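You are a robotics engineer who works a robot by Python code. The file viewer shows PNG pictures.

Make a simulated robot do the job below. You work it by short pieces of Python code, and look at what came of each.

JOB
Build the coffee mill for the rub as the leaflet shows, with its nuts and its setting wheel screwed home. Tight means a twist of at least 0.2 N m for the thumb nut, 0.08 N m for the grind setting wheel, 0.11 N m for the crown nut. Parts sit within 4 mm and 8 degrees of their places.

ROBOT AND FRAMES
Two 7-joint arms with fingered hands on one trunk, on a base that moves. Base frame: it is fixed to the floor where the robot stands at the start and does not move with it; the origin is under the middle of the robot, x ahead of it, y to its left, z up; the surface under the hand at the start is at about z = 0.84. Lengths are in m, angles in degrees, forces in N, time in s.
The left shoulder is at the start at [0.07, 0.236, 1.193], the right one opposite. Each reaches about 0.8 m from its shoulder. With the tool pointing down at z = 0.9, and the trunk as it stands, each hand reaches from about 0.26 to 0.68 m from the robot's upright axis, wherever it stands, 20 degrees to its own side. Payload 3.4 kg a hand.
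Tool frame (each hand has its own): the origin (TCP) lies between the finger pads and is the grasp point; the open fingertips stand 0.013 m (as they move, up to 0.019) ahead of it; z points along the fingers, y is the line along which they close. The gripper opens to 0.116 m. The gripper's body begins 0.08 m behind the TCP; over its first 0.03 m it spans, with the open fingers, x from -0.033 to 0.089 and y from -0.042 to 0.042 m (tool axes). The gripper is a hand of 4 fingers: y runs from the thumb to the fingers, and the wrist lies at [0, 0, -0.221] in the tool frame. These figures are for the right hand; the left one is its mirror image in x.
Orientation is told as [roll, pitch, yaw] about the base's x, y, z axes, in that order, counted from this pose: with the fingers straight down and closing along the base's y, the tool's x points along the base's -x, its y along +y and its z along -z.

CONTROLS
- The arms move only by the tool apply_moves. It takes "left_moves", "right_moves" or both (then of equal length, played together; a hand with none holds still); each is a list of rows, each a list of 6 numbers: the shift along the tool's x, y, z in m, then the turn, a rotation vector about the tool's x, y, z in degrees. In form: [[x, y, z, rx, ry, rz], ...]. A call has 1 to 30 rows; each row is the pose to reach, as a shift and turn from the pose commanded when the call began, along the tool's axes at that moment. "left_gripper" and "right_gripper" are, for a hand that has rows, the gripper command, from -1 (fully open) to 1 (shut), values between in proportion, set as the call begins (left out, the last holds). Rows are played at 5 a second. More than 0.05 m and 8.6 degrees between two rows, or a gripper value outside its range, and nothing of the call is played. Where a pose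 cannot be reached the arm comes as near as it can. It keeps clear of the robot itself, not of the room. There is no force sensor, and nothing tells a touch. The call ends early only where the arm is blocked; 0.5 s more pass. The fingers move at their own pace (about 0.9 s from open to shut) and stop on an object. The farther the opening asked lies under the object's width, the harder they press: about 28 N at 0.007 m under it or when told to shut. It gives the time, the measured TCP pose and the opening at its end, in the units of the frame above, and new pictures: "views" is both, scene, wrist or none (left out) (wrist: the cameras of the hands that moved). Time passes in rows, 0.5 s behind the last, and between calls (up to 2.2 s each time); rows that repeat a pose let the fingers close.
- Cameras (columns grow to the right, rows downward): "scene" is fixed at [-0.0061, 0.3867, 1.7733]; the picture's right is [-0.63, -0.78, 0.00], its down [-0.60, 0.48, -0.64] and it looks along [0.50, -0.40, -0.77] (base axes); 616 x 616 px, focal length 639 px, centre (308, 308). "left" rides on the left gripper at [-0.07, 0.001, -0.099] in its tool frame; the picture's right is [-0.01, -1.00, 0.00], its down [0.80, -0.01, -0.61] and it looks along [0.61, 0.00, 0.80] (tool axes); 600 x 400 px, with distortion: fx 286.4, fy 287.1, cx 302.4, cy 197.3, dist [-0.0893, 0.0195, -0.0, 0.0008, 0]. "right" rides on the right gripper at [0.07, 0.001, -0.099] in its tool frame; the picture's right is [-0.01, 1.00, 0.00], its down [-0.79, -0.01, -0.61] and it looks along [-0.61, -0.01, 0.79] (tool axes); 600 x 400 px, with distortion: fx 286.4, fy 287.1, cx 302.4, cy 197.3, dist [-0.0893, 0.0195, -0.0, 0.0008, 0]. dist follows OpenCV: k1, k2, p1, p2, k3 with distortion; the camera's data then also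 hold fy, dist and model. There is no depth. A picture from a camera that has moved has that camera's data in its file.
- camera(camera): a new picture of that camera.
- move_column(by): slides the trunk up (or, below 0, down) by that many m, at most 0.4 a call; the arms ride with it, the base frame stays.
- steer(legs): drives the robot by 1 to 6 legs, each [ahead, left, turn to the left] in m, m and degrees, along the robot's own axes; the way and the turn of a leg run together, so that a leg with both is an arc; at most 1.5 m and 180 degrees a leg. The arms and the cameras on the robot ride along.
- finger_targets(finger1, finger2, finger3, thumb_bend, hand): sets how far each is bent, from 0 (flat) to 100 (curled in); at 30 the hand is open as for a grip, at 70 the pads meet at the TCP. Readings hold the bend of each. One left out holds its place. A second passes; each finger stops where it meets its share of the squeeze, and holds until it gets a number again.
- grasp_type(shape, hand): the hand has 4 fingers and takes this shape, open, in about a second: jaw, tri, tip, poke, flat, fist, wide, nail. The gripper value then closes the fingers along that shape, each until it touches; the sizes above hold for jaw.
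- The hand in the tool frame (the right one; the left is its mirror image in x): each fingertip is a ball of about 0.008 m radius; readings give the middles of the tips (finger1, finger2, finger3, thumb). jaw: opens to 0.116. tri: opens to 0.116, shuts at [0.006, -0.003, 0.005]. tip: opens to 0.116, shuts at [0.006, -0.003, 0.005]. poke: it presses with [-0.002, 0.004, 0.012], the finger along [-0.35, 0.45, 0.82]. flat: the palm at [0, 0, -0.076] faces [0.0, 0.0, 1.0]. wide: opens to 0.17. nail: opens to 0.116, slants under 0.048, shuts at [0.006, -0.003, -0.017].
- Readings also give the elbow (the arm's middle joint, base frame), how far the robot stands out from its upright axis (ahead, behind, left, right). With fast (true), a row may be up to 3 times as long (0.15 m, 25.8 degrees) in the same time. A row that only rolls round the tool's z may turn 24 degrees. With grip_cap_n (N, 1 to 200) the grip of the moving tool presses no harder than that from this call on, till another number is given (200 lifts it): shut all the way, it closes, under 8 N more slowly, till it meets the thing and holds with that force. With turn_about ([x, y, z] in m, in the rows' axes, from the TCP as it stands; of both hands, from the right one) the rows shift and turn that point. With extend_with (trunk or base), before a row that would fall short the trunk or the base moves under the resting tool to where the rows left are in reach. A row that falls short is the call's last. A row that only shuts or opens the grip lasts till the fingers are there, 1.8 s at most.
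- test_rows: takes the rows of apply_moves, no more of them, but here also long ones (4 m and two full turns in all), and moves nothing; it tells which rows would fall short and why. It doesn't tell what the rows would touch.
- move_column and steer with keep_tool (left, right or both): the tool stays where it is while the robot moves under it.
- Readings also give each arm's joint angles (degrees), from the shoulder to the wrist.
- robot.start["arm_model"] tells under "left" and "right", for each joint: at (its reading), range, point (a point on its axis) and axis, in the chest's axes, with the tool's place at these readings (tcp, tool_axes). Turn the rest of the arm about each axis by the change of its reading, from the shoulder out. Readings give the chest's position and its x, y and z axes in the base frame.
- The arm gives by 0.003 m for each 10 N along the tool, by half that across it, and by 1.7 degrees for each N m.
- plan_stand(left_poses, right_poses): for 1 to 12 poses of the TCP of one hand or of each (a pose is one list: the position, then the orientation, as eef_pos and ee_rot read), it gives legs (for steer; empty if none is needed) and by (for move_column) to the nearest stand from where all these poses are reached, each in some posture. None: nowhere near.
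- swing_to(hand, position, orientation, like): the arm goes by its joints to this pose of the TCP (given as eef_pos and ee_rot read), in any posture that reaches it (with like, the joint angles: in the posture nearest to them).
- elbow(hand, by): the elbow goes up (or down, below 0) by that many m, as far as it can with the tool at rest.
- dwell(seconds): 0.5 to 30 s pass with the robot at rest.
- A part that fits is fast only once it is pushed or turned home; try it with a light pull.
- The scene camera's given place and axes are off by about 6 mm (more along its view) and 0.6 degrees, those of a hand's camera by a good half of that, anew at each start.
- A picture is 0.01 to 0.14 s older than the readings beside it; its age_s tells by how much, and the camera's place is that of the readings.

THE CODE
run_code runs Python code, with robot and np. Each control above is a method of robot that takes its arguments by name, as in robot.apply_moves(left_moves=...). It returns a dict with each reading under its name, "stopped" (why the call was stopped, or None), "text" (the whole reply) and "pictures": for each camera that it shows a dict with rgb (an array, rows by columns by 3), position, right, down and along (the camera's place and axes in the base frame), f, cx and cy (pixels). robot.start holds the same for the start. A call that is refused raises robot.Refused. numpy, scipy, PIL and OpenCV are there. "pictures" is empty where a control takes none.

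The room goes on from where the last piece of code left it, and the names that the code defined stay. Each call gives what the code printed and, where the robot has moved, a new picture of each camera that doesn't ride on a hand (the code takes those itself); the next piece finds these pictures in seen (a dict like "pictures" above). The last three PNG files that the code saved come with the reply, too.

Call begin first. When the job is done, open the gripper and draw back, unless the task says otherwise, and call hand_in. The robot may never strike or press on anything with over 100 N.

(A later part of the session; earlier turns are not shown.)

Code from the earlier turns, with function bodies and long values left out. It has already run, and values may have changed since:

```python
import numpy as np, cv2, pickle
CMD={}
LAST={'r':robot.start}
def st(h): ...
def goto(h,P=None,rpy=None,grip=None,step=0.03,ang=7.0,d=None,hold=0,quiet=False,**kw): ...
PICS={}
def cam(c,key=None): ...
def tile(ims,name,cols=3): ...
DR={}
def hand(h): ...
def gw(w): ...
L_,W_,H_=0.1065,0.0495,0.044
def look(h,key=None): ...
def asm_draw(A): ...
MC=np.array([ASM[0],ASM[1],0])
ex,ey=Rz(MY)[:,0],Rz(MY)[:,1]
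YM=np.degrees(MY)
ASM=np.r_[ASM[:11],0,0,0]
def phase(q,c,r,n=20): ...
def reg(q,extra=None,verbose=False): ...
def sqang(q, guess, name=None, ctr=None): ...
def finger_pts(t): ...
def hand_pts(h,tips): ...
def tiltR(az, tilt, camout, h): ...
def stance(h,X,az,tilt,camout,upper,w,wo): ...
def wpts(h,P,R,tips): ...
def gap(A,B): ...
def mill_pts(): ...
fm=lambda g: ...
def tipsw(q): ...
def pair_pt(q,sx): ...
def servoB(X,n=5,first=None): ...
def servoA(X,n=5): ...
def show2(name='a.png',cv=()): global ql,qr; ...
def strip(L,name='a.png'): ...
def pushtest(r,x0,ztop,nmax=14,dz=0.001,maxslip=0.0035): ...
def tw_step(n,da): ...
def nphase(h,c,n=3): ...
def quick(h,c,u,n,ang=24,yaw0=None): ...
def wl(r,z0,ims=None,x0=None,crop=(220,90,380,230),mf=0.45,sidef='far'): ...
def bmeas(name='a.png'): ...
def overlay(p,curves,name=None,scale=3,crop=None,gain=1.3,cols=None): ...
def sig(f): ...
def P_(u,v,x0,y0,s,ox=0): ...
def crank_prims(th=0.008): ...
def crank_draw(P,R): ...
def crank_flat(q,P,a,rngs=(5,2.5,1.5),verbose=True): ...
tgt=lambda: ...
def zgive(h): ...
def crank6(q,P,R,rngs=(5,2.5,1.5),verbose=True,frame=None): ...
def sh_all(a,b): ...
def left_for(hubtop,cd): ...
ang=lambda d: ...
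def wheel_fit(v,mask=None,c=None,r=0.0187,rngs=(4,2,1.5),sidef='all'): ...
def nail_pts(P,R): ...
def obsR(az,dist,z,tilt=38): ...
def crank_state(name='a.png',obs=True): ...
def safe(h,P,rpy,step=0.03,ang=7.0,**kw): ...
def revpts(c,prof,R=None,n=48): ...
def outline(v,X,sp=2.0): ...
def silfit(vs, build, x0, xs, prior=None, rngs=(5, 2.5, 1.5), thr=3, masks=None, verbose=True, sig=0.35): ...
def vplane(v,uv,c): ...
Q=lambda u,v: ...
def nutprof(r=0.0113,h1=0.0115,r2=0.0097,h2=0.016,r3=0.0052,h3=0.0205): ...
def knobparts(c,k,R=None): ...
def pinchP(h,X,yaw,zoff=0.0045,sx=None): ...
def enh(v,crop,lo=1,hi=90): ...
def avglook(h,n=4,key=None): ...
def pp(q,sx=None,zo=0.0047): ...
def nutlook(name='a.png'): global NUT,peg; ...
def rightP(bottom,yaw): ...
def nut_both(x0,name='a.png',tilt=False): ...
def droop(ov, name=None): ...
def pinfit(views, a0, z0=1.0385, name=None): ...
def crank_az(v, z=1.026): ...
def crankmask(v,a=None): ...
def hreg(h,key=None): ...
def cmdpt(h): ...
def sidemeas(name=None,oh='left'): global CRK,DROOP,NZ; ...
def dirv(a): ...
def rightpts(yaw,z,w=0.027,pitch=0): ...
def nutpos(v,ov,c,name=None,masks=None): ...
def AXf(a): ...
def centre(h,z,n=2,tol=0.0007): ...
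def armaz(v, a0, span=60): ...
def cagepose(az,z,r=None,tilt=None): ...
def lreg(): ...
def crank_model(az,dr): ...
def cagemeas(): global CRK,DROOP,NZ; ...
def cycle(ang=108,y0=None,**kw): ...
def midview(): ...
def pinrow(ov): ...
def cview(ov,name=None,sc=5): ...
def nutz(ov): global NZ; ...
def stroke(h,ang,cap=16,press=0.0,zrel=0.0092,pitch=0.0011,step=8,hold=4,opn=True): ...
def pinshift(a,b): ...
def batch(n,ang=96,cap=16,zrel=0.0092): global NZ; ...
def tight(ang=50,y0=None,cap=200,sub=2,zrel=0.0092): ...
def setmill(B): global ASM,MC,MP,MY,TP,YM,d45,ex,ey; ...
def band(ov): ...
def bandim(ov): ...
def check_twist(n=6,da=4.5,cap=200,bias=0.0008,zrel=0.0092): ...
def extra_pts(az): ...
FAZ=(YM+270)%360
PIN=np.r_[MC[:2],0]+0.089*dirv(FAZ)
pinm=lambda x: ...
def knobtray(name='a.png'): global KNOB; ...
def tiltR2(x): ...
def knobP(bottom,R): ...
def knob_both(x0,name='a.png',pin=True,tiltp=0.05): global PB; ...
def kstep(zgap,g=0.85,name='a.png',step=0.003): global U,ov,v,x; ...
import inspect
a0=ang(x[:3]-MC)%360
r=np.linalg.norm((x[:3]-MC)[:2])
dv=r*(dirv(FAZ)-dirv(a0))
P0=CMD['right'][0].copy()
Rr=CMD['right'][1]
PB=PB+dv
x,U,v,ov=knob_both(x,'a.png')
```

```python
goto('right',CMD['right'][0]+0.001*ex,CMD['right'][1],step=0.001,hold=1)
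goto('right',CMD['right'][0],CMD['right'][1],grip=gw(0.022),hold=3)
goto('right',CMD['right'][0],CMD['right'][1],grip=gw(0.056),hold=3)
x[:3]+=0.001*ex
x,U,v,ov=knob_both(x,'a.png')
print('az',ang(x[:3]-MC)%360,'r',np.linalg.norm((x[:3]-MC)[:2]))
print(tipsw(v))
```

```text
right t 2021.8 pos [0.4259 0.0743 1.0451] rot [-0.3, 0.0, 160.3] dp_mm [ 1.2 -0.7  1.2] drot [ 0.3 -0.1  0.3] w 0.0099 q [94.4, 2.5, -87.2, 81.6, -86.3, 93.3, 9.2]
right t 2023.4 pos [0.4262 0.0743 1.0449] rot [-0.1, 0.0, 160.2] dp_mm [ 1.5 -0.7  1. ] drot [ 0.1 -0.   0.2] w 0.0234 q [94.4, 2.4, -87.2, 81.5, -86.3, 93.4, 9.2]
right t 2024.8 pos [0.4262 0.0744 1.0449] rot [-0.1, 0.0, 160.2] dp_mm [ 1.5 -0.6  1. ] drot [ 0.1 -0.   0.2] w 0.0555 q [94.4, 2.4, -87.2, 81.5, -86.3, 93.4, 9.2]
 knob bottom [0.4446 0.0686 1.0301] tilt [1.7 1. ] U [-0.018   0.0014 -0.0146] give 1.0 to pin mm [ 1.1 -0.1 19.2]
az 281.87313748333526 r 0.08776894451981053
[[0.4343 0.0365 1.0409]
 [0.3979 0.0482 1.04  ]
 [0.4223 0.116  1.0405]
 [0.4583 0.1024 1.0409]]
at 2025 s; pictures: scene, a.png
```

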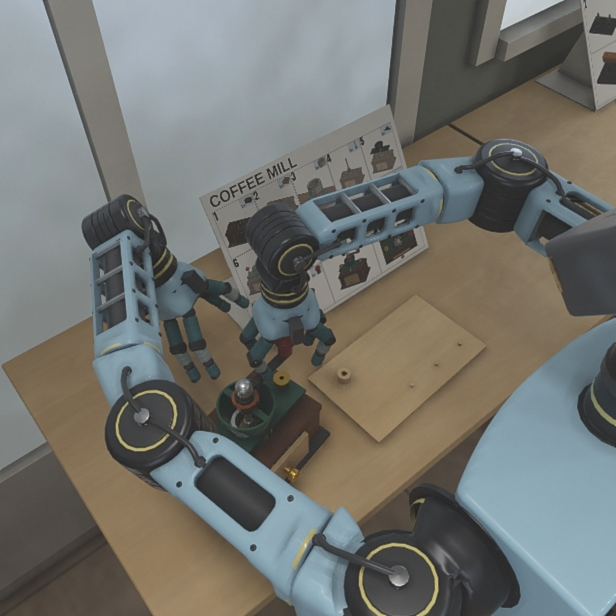

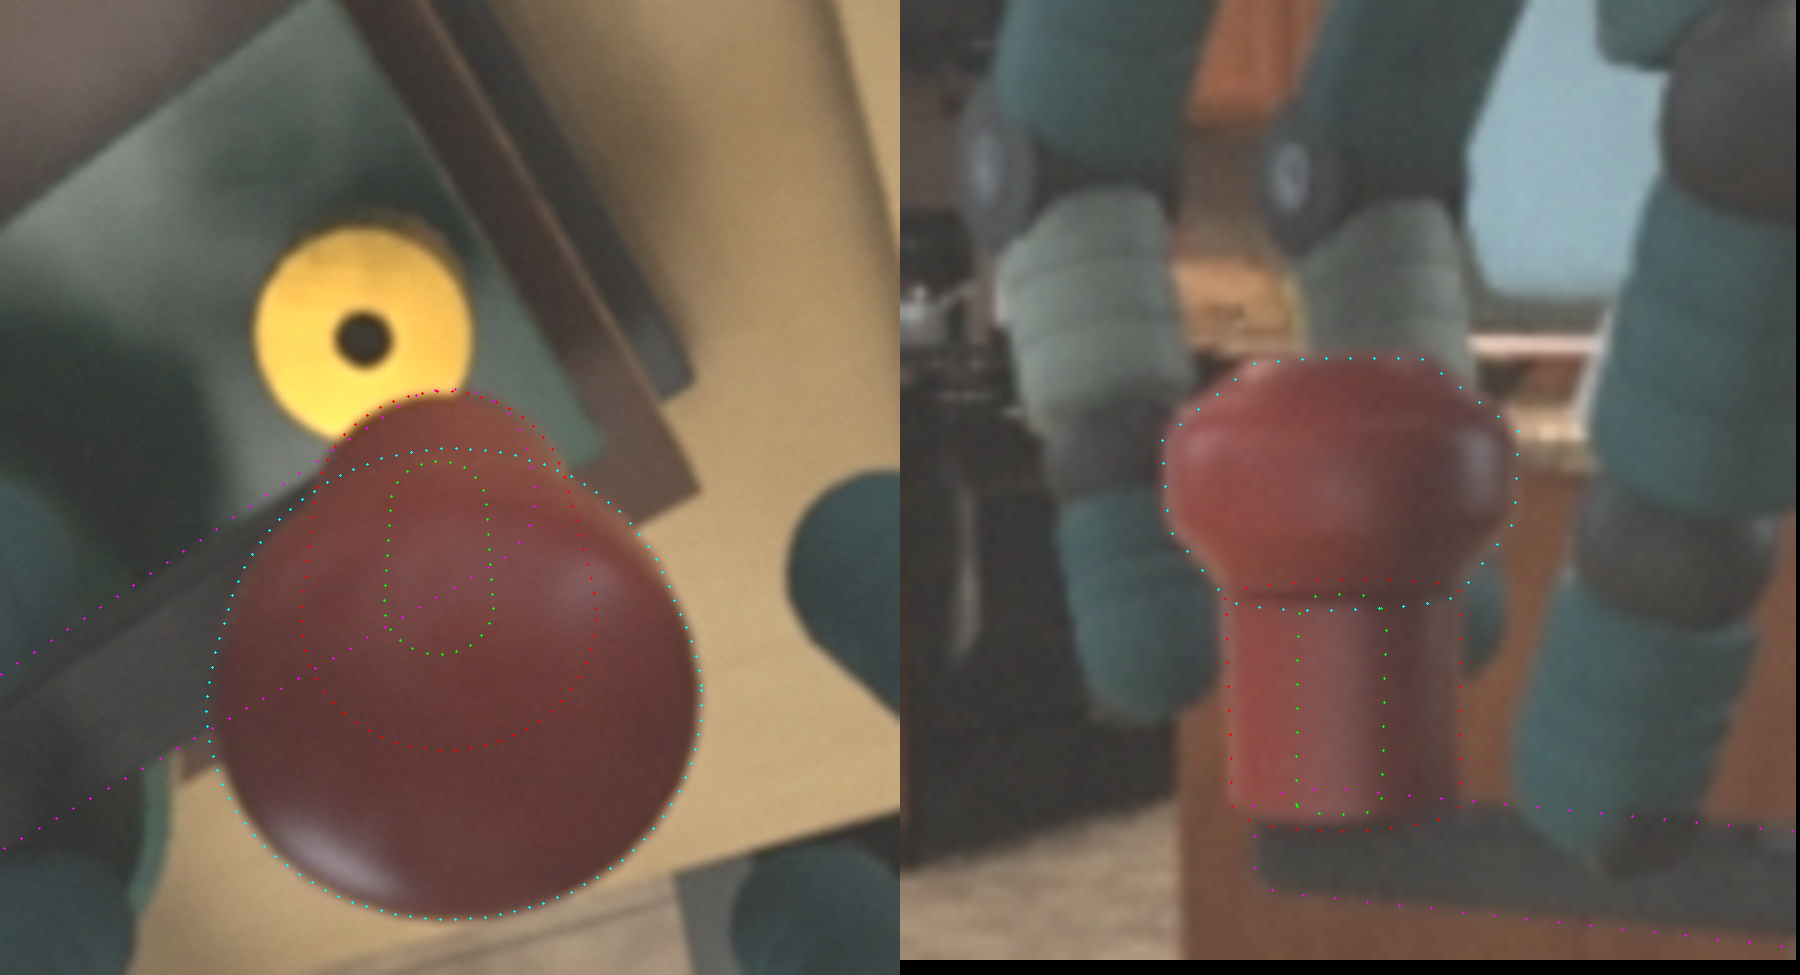

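```python
P0=CMD['right'][0].copy(); Rr=CMD['right'][1]
safe('right',P0+[0,0,0.03],Rr,step=0.008)
safe('right',P0+[0,0,0.075],Rr,step=0.015,hold=1)
x,U,v,ov=knob_both(x,'a.png')
print('az',ang(x[:3]-MC)%360,'r',np.linalg.norm((x[:3]-MC)[:2]))
from PIL import Image
Image.fromarray(v['rgb']).resize((1500,1000),Image.LANCZOS).save('b.png')
Image.fromarray(ov['rgb']).rotate(180).resize((1500,1000),Image.LANCZOS).save('c.png')
```

```text
right t 2026.1 pos [0.4273 0.0747 1.0751] rot [-0.2, 0.0, 160.3] dp_mm [ 2.6 -0.3  1.2] drot [ 0.2 -0.1  0.3] w 0.0555 q [97.1, 2.0, -84.9, 80.2, -84.1, 96.2, 8.7]
right t 2027.3 pos [0.4278 0.0751 1.118 ] rot [-0.2, -0.1, 160.2] dp_mm [ 3.1  0.1 -0.9] drot [0.2 0.  0.2] w 0.0553 q [101.1, 0.8, -81.7, 76.8, -81.1, 100.4, 7.5]
 knob bottom [0.4439 0.0674 1.0312] tilt [0.2 3.6] U [-0.0161  0.0032 -0.0877] give -0.9 to pin mm [ 1.7  1.1 18.1]
az 281.29802118215156 r 0.08878988058008656
at 2027 s; pictures: scene, a.png, b.png, c.png
```

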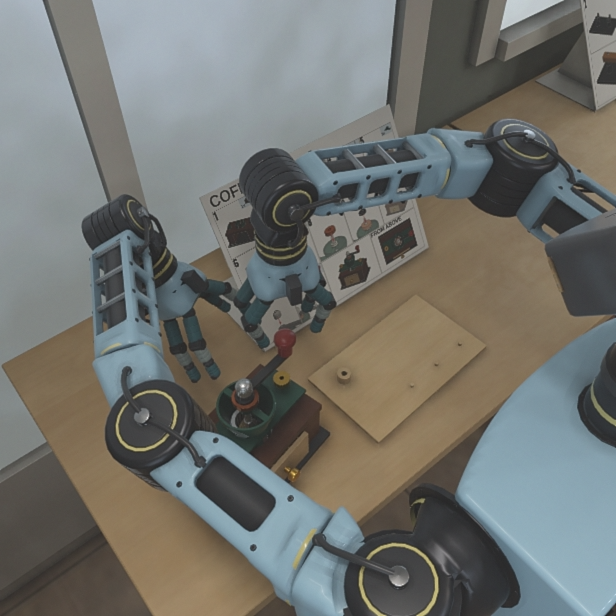

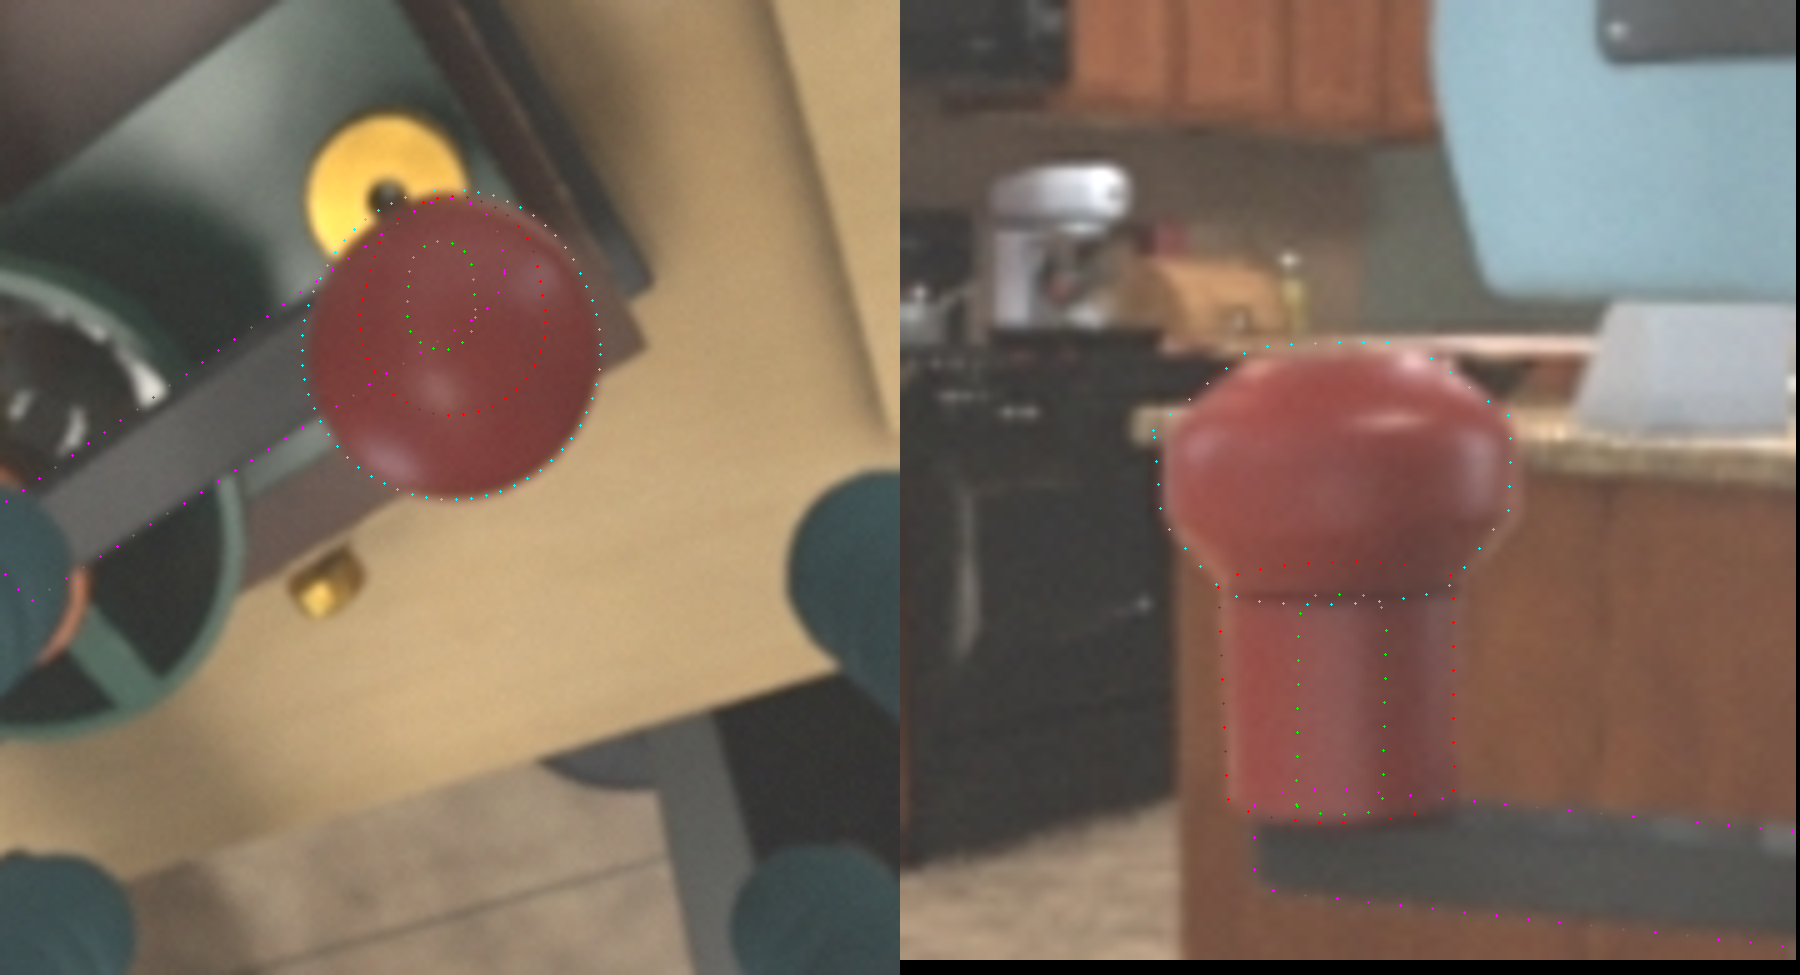

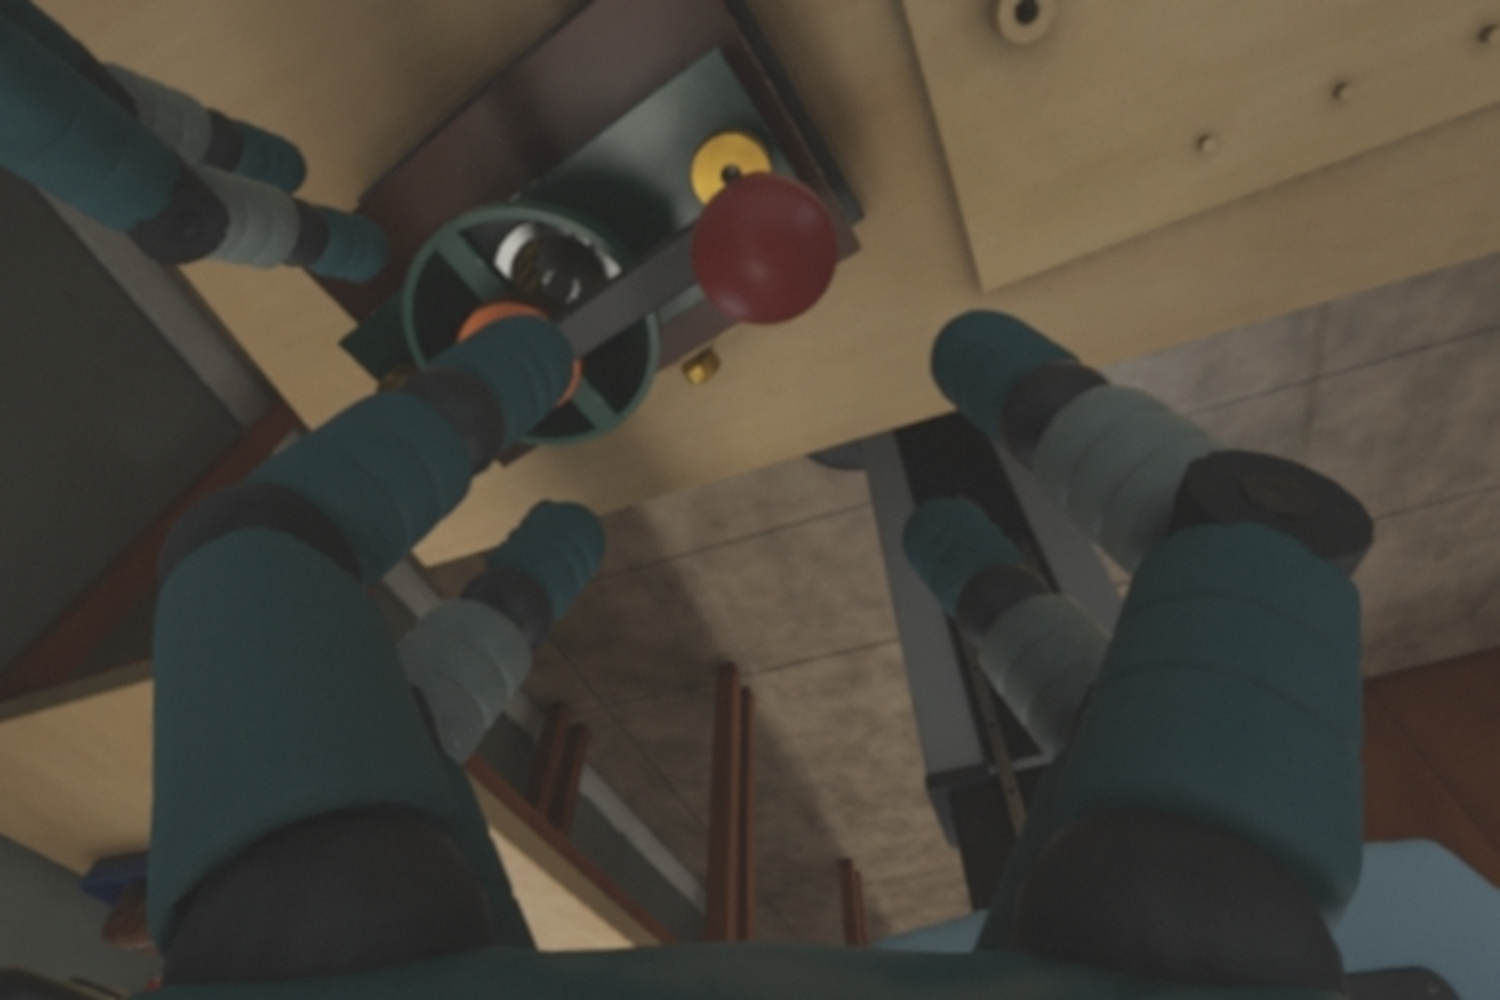

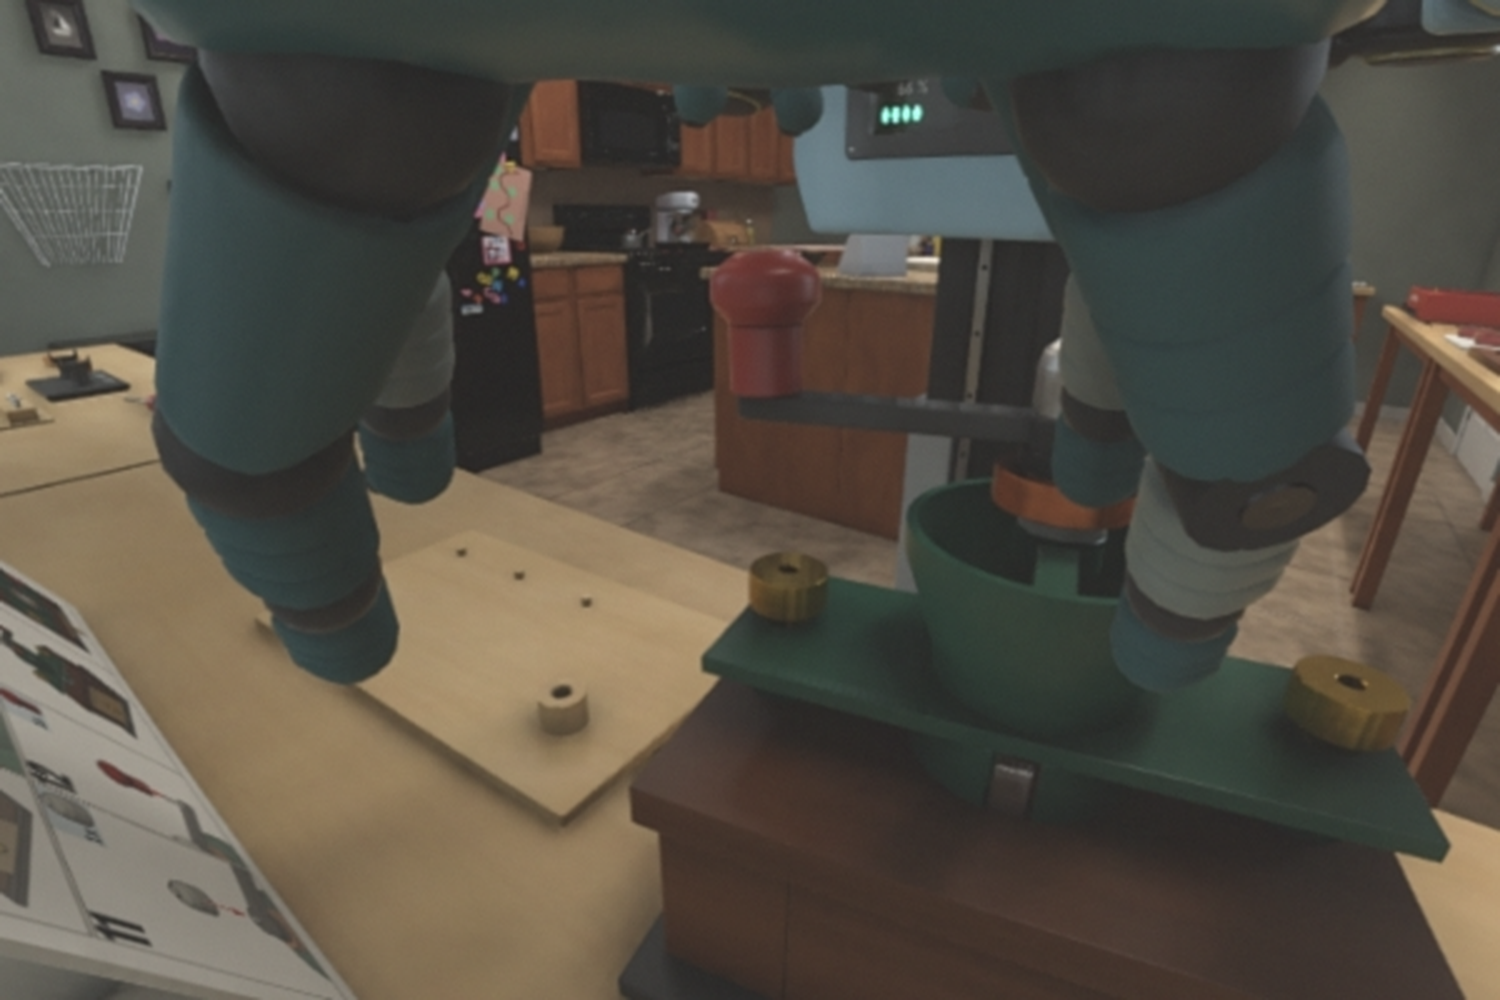

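```python
LAST['bad']=False
Rl=tiltR(50,32,True,'left')[0]
ok=safe('left',[0.53,0.22,1.075],Rl,step=0.015,ang=4)
print(ok)
q=look('left','fin1')
Image.fromarray(q['rgb']).rotate(180).resize((1500,1000),Image.LANCZOS).save('a.png')
```

```text
left t 2029.7 pos [0.5366 0.2205 1.0773] rot [-0.1, 31.7, 50.2] dp_mm [6.6 0.5 2.3] drot [ 0.2 -0.3  0.3] w 0.1151 q [86.8, 32.5, -72.0, 49.4, -72.0, 111.4, -15.8]
True
at 2030 s; pictures: scene, a.png
```

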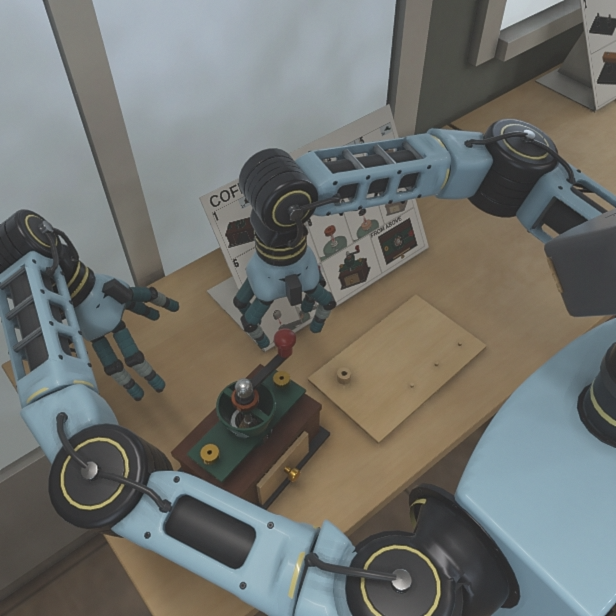

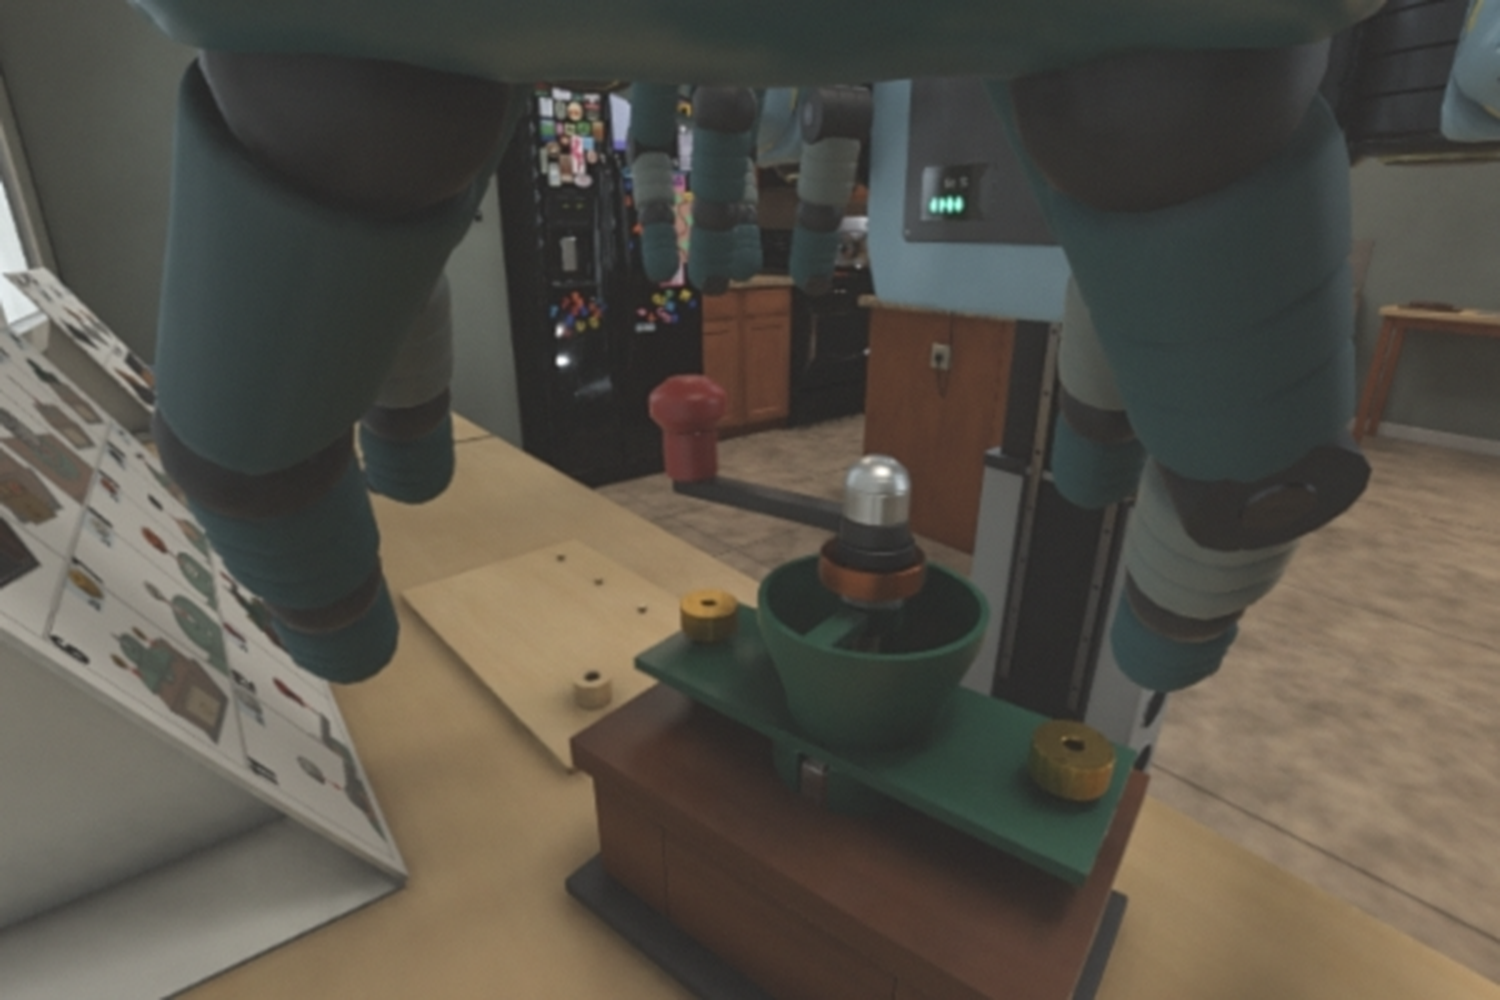

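```python
s=cam('scene')
im=Image.fromarray(s['rgb']).crop((150,310,360,530)).resize((1260,1320),Image.LANCZOS); im.save('a.png')
print(type(ASM), ASM if not isinstance(ASM,dict) else ASM.keys())
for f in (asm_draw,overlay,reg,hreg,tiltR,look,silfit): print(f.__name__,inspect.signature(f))
G=globals()
print([k for k in G if isinstance(G[k],dict) and len(G[k])>20])
print([k for k in G if k.isupper()])
```

```text
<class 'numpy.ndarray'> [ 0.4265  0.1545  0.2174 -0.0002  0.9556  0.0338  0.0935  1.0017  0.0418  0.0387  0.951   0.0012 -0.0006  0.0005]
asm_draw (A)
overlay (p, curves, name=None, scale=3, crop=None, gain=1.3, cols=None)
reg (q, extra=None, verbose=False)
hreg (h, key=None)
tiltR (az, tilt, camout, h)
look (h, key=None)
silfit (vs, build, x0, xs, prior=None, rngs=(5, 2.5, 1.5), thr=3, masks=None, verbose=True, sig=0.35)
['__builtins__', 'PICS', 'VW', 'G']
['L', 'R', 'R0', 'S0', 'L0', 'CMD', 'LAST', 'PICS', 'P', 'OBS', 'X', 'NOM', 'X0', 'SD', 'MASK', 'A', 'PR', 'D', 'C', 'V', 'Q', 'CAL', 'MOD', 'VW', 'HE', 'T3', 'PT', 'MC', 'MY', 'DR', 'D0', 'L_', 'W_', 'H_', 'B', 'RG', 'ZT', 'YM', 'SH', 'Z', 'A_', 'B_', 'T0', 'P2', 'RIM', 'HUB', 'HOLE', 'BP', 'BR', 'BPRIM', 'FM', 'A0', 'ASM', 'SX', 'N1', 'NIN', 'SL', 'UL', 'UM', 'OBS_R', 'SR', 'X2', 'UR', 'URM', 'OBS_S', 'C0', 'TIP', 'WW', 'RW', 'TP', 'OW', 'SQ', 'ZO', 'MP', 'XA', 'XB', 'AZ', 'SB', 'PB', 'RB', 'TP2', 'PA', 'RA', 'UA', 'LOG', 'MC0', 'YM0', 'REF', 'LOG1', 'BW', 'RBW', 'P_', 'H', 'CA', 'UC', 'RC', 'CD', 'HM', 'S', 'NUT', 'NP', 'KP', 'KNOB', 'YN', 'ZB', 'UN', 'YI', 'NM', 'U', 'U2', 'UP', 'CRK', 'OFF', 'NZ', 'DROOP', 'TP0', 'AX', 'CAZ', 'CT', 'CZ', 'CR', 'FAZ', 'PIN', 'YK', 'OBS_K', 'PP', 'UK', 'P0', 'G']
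at 2030 s; pictures: a.png
```

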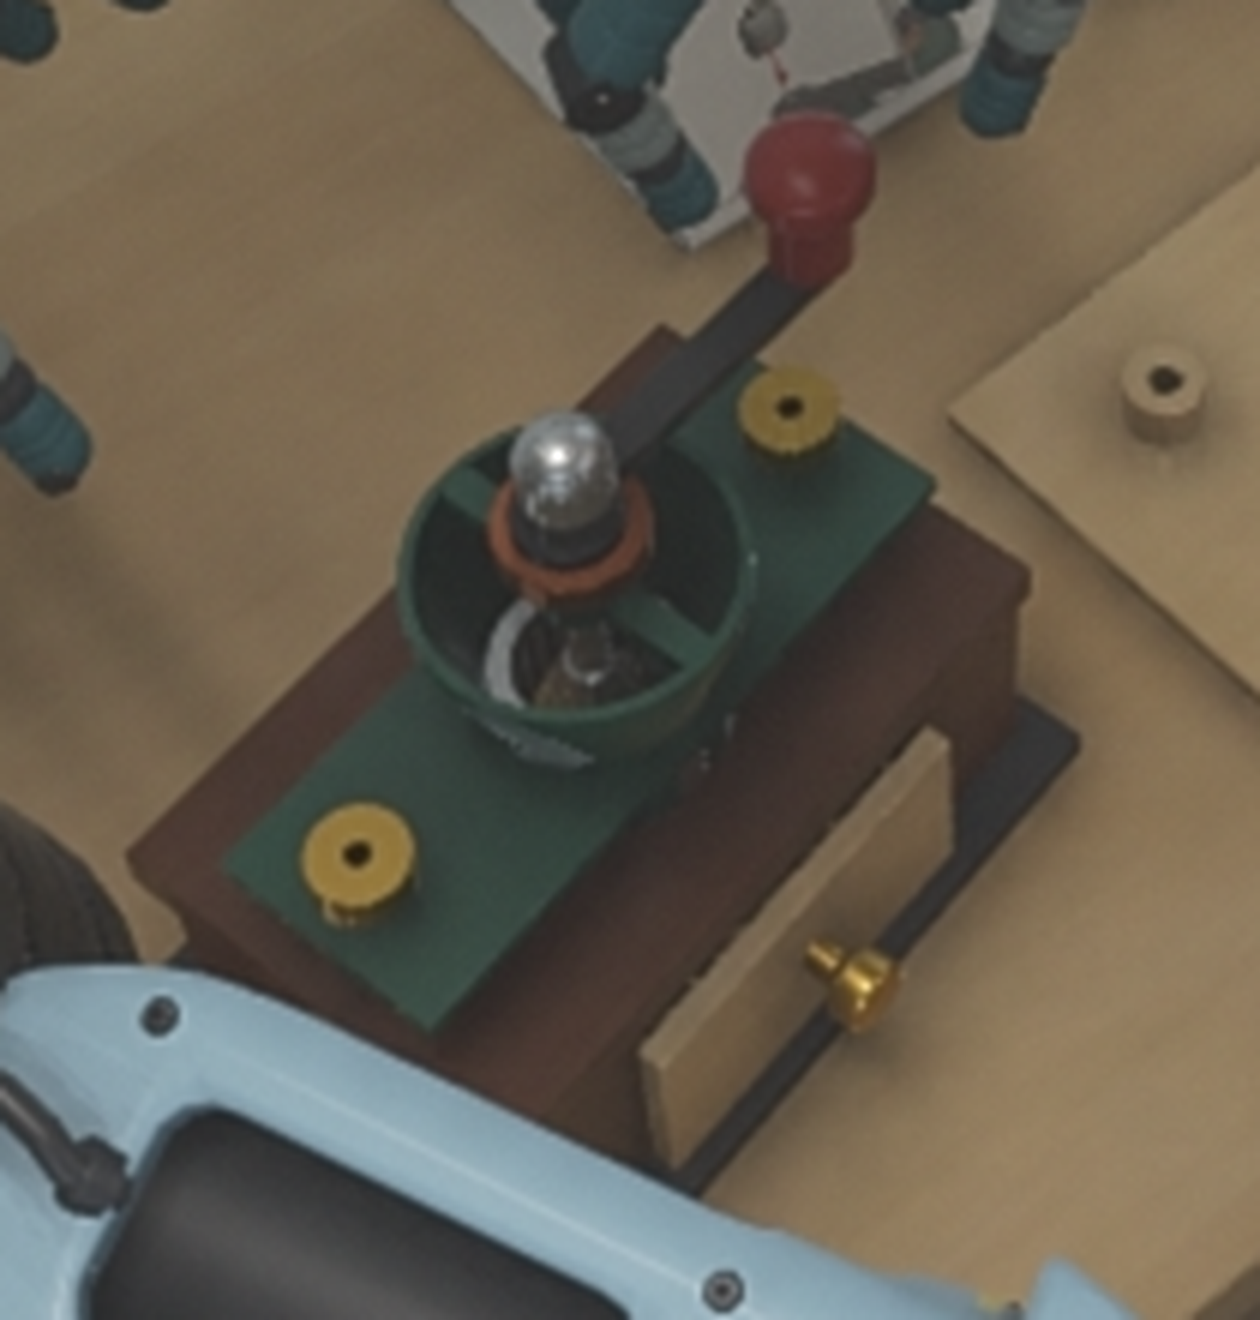

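```python
print(list(PICS.keys()))
Rr=CMD['right'][1]
Pv=MC-0.060*ex-0.19*ey
ok=safe('right',[Pv[0],Pv[1],1.125],[0,0,135],step=0.025)
if ok: ok=safe('right',[Pv[0],Pv[1],1.08],[0,0,102.5],step=0.025,grip=-1)
if ok: ok=safe('right',[Pv[0],Pv[1],0.92],[0,0,102.5],step=0.025,hold=1)
q=look('right','fin2')
Image.fromarray(q['rgb']).resize((1500,1000),Image.LANCZOS).save('a.png')
```

```text
['leaf0', 'leaf1', 'leaf2', 'leaf3', 'leaf4', 'leaf5', 'leaf6', 't1', 'd1', 'm1', 'h1', 'h2', 'cl0', 'cl1', 'cl2', 'cl3', 'cl4', 'cl5', 'cl6', 'cl7', 'cr0', 'cr1', 'cr2', 'cr3', 'cr4', 'cr5', 'cr6', 'cr7', 'dr0', 'dr1', 'dr2', 'dr3', 'dr4', 'low0', 'low1', 'low2', 'hp0', 'hp1', 'hp2', 'dg0', 'dg1', 'dg2', 'dg3', 'dg4', 'dg4l', 'dg5l', 'dg5', 'dg6l', 'dg6', 'dg7l', 'dg7', 'dg8l', 'dg8', 'rg0', 'rg1', 'rg2', 'rg3', 'rg4', 'rg5', 'rg5l', 'rg6', 'rg7', 'rg7l', 'rg8', 'rg8l', 'rg9', 'rg9l', 'sh0', 'sh1', 'sh2', 'sh3', 'sh4', 'sh4r', 'sh5', 'sh5r', 'sh6', 'sh6r', 'sh7', 'sh7r', 'shl', 'shr', 'sh8', 'sh8r', 'hb0', 'hb1', 'hb2', 'hb3', 'hb4', 'hb5', 'hb6', 'hb6r', 'hbl', 'hbr', 'hb8', 'hb8r', 'as0', 'as1', 'as2', 'as3', 'as4', 'pk', 'n1a', 'n1b', 'n1c', 'n1cr', 'pm', 'pmo', 'rgp', 'ts', 'as_r0', 'n2a', 'st_l0', 'st_r0', 'st_r1', 'st_r2', 'dbg', 'rn1', 'rn1l', 'sb0', 'sb1', 'rn2', 'rn2l', 'sf_l', 'sf_r0', 'sf_r1', 'sf_r2', 'nail48', 'nail34', 'nail22', 'ww2', 'ww3', 'ww4', 'wm', 'wmo', 'ww5', 'ww5l', 'ow0', 'ow1', 'ow2', 'om', 'omo', 'os', 'tw0l', 'tw0r', 'twl', 'twr', 'tw1r', 'mv_l', 'mv_r', 'mv_r0', 'mv_r1', 'aw_r', 'aw_l', 'np', 'bw1', 'bw2', 'bw5', 'bw5l', 'ck0', 'ck0b', 'ck1', 'ck2', 'ck3', 'ck4', 'ck5', 'ck6', 'ck7', 'ck8', 'ck9', 'ck10', 'ck11', 'ck12', 'ck13', 'ck14', 'ck15', 'ck16', 'ck17r', 'ckl', 'ckr', 'ckr2', 'ckr3', 'ck20', 'cn0', 'cn1', 'cn2', 'cn3', 'cn4', 'cn5', 'cn6', 'cn7', 'cn8',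 'cn8l', 'cn9', 'cn9l', 'cnr', 'cnl', 'side', 'cn10', 'cn10l', 'cgl', 'cn11', 'cn11l', 'cn12l', 'kp0', 'kp0l', 'kp1l', 'kn', 'kn1', 'kn2', 'knr', 'knl', 'fin1']
right t 2031.3 pos [ 0.4124 -0.0422  1.1261] rot [0.0, 0.2, 135.3] dp_mm [3.5 1.8 1.1] drot [-0.1 -0.1  0.3] w 0.0553 q [100.9, 25.2, -80.2, 101.1, -77.7, 102.1, 32.8]
right t 2032.8 pos [ 0.4144 -0.0433  1.0796] rot [-0.2, 0.1, 102.7] dp_mm [ 5.5  0.7 -0.4] drot [-0.1 -0.2  0.2] w 0.116 q [98.0, 26.6, -84.9, 104.0, -81.3, 96.6, 65.5]
right t 2035.3 pos [ 0.4133 -0.0437  0.9224] rot [-0.2, 0.1, 102.9] dp_mm [4.4 0.3 2.4] drot [-0.1 -0.2  0.4] w 0.116 q [84.6, 26.4, -98.1, 104.1, -97.7, 81.0, 65.8]
at 2035 s; pictures: scene, a.png
```

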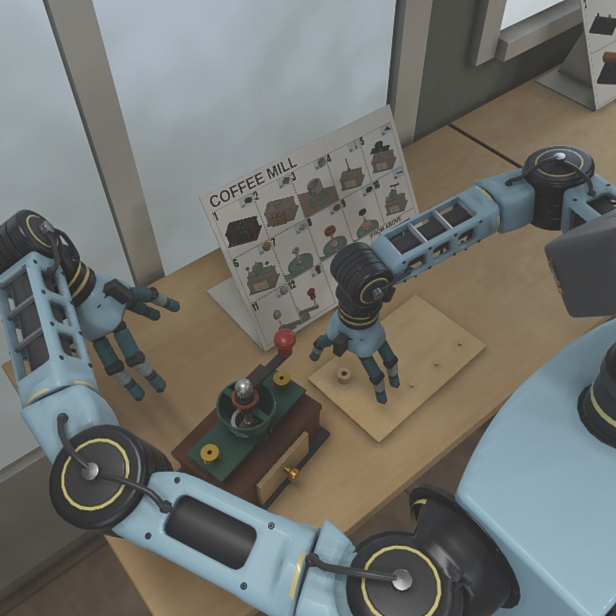

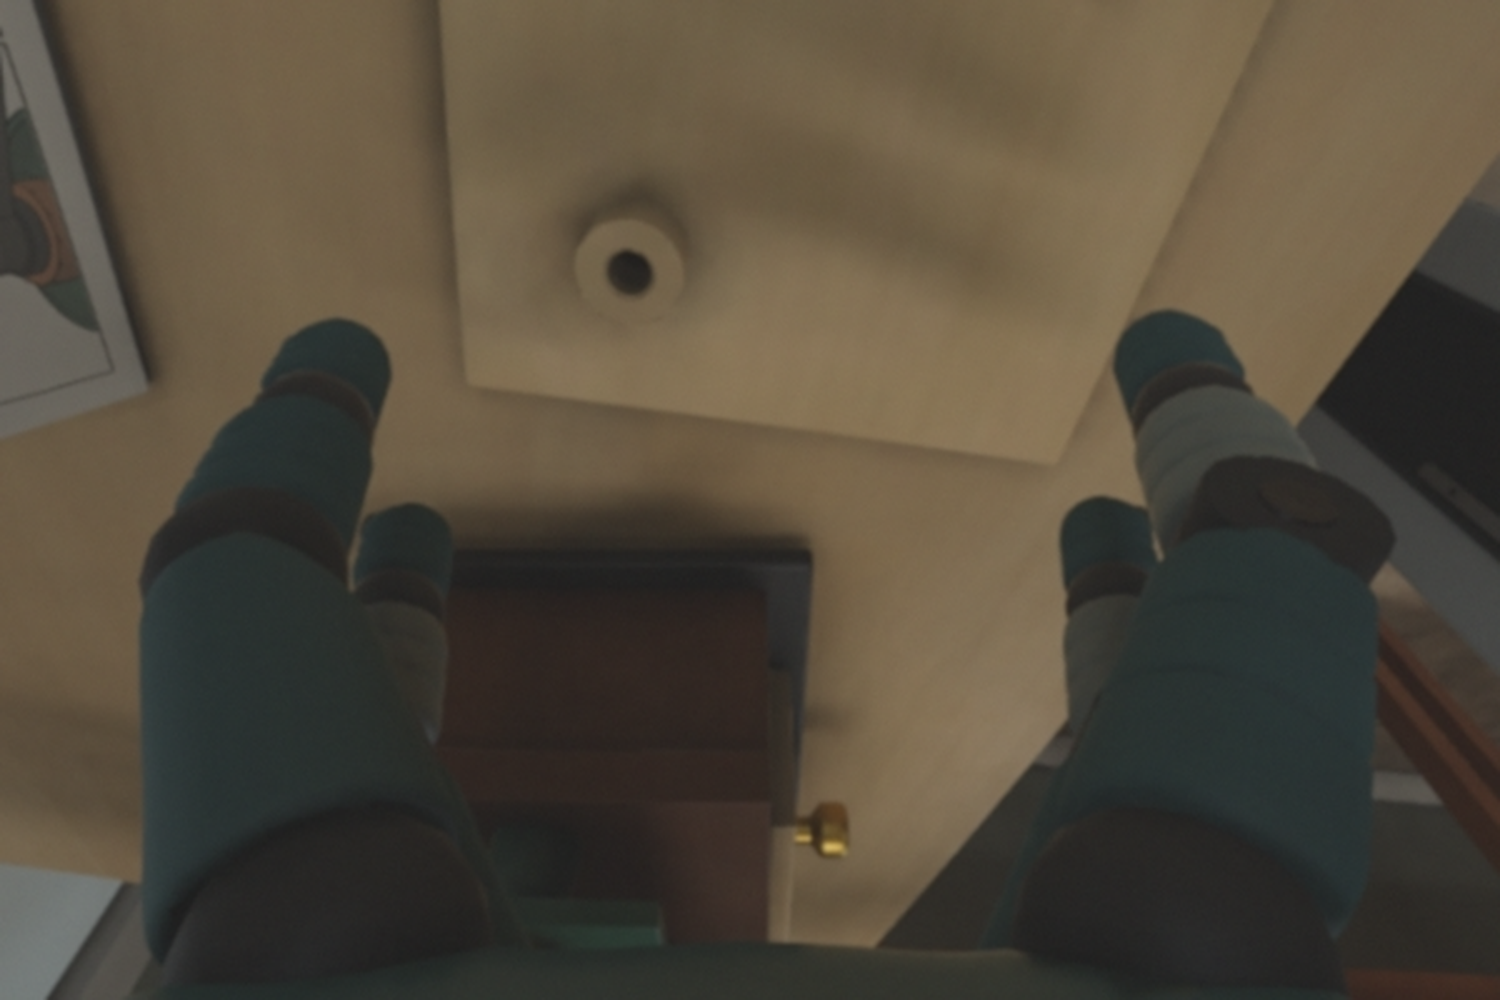

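```python
def zoom(q,crop,sc,gain=2.2,rot=0):
    a=np.clip(q['rgb'].astype(float)*gain,0,255).astype(np.uint8)
    im=Image.fromarray(a).crop(crop); im=im.resize((im.width*sc,im.height*sc),Image.BICUBIC)
    return im.rotate(rot)
z1=zoom(q,(280,210,360,385),7,2.6,180)
print(q['position'],(q['position']-MC)@ex,(q['position']-MC)@ey)
Pv=MC-0.069*ex-0.17*ey
ok=safe('right',[Pv[0],Pv[1],0.925],[0,0,102.5],step=0.025,hold=1)
q2=look('right','fin3')
z2=zoom(q2,(260,190,340,365),7,2.6,180)
tile([z1,z2],'a.png',2)
print(DR, L_,W_,H_)
```

```text
[ 0.4264 -0.1107  1.0177] -0.057320272743642715 -0.2588856893381692
right t 2036.2 pos [ 0.4    -0.0244  0.927 ] rot [-0.2, 0.2, 102.9] dp_mm [4.2 2.  2. ] drot [-0.2 -0.2  0.4] w 0.116 q [84.8, 23.5, -97.6, 104.8, -97.6, 81.9, 69.3]
{'back-left top': array([ 0.5263, -0.5819,  0.8869]), 'back-right top': array([ 0.5115, -0.6792,  0.8869]), 'front plate outer left top': array([ 0.4166, -0.5576,  0.8996]), 'front plate outer right top': array([ 0.3992, -0.6672,  0.9   ]), 'front plate inner right top': array([ 0.406 , -0.6682,  0.9   ]), 'front plate inner left top': array([ 0.423 , -0.5584,  0.9001]), 'plate outer right bottom': array([ 0.3982, -0.6659,  0.8439]), 'knob': array([ 0.3909, -0.6097,  0.8735])} 0.1065 0.0495 0.044
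at 2036 s; pictures: scene, a.png
```

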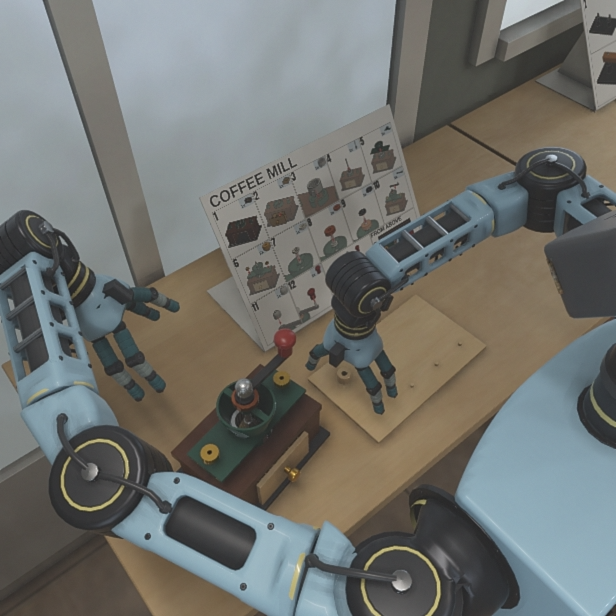

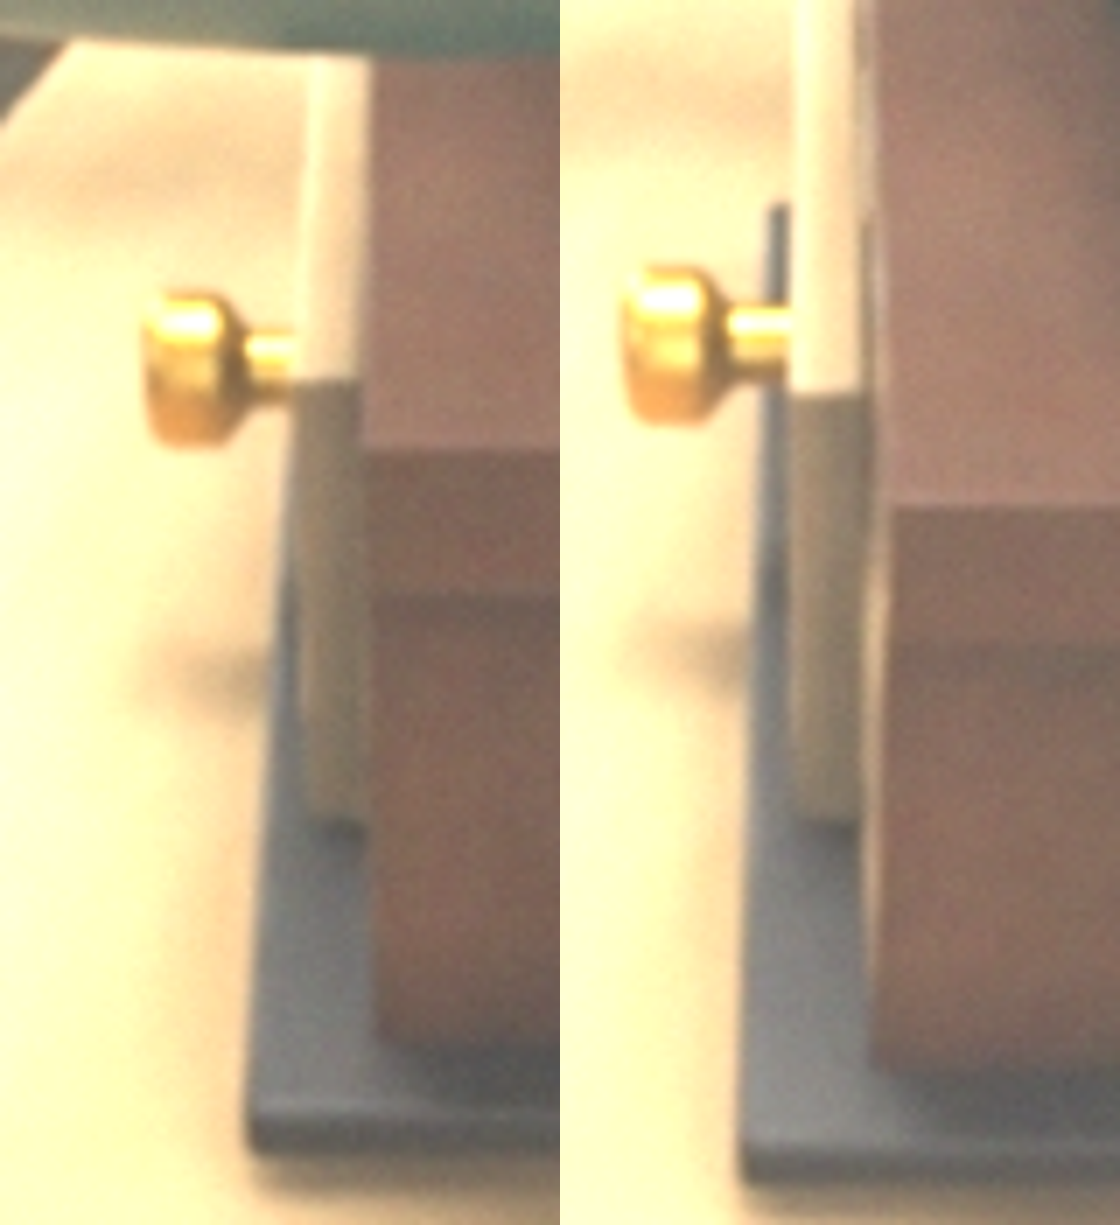

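```python
Pv=MC-0.069*ex-0.19*ey
ok=safe('right',[Pv[0],Pv[1],1.13],[0,0,102.5],step=0.03)
ims=[Image.fromarray(np.clip(PICS[k]['rgb']*1.4,0,255).astype(np.uint8)).resize((900,600),Image.LANCZOS) for k in ['leaf1','leaf2','leaf3','leaf4','leaf5','leaf6']]
tile(ims,'b.png',2)
if ok: ok=safe('right',[0.40,0.09,1.16],[0,0,180],step=0.025,hold=1)
q=look('right','fin4')
Image.fromarray(np.clip(q['rgb']*1.4,0,255).astype(np.uint8)).resize((1500,1000),Image.LANCZOS).save('a.png')
```

```text
right t 2038.1 pos [ 0.4035 -0.0454  1.1315] rot [-0.2, 0.1, 102.9] dp_mm [3.4 0.5 1.5] drot [-0.1 -0.2  0.4] w 0.116 q [102.1, 26.4, -80.7, 103.3, -76.1, 101.5, 66.3]
right t 2041.3 pos [0.4021 0.0909 1.1598] rot [0.0, -0.1, 179.9] dp_mm [ 2.1  0.9 -0.2] drot [ 0.   0.1 -0.1] w 0.116 q [105.7, -2.4, -79.0, 75.6, -77.1, 103.4, -8.9]
at 2041 s; pictures: scene, b.png, a.png
```

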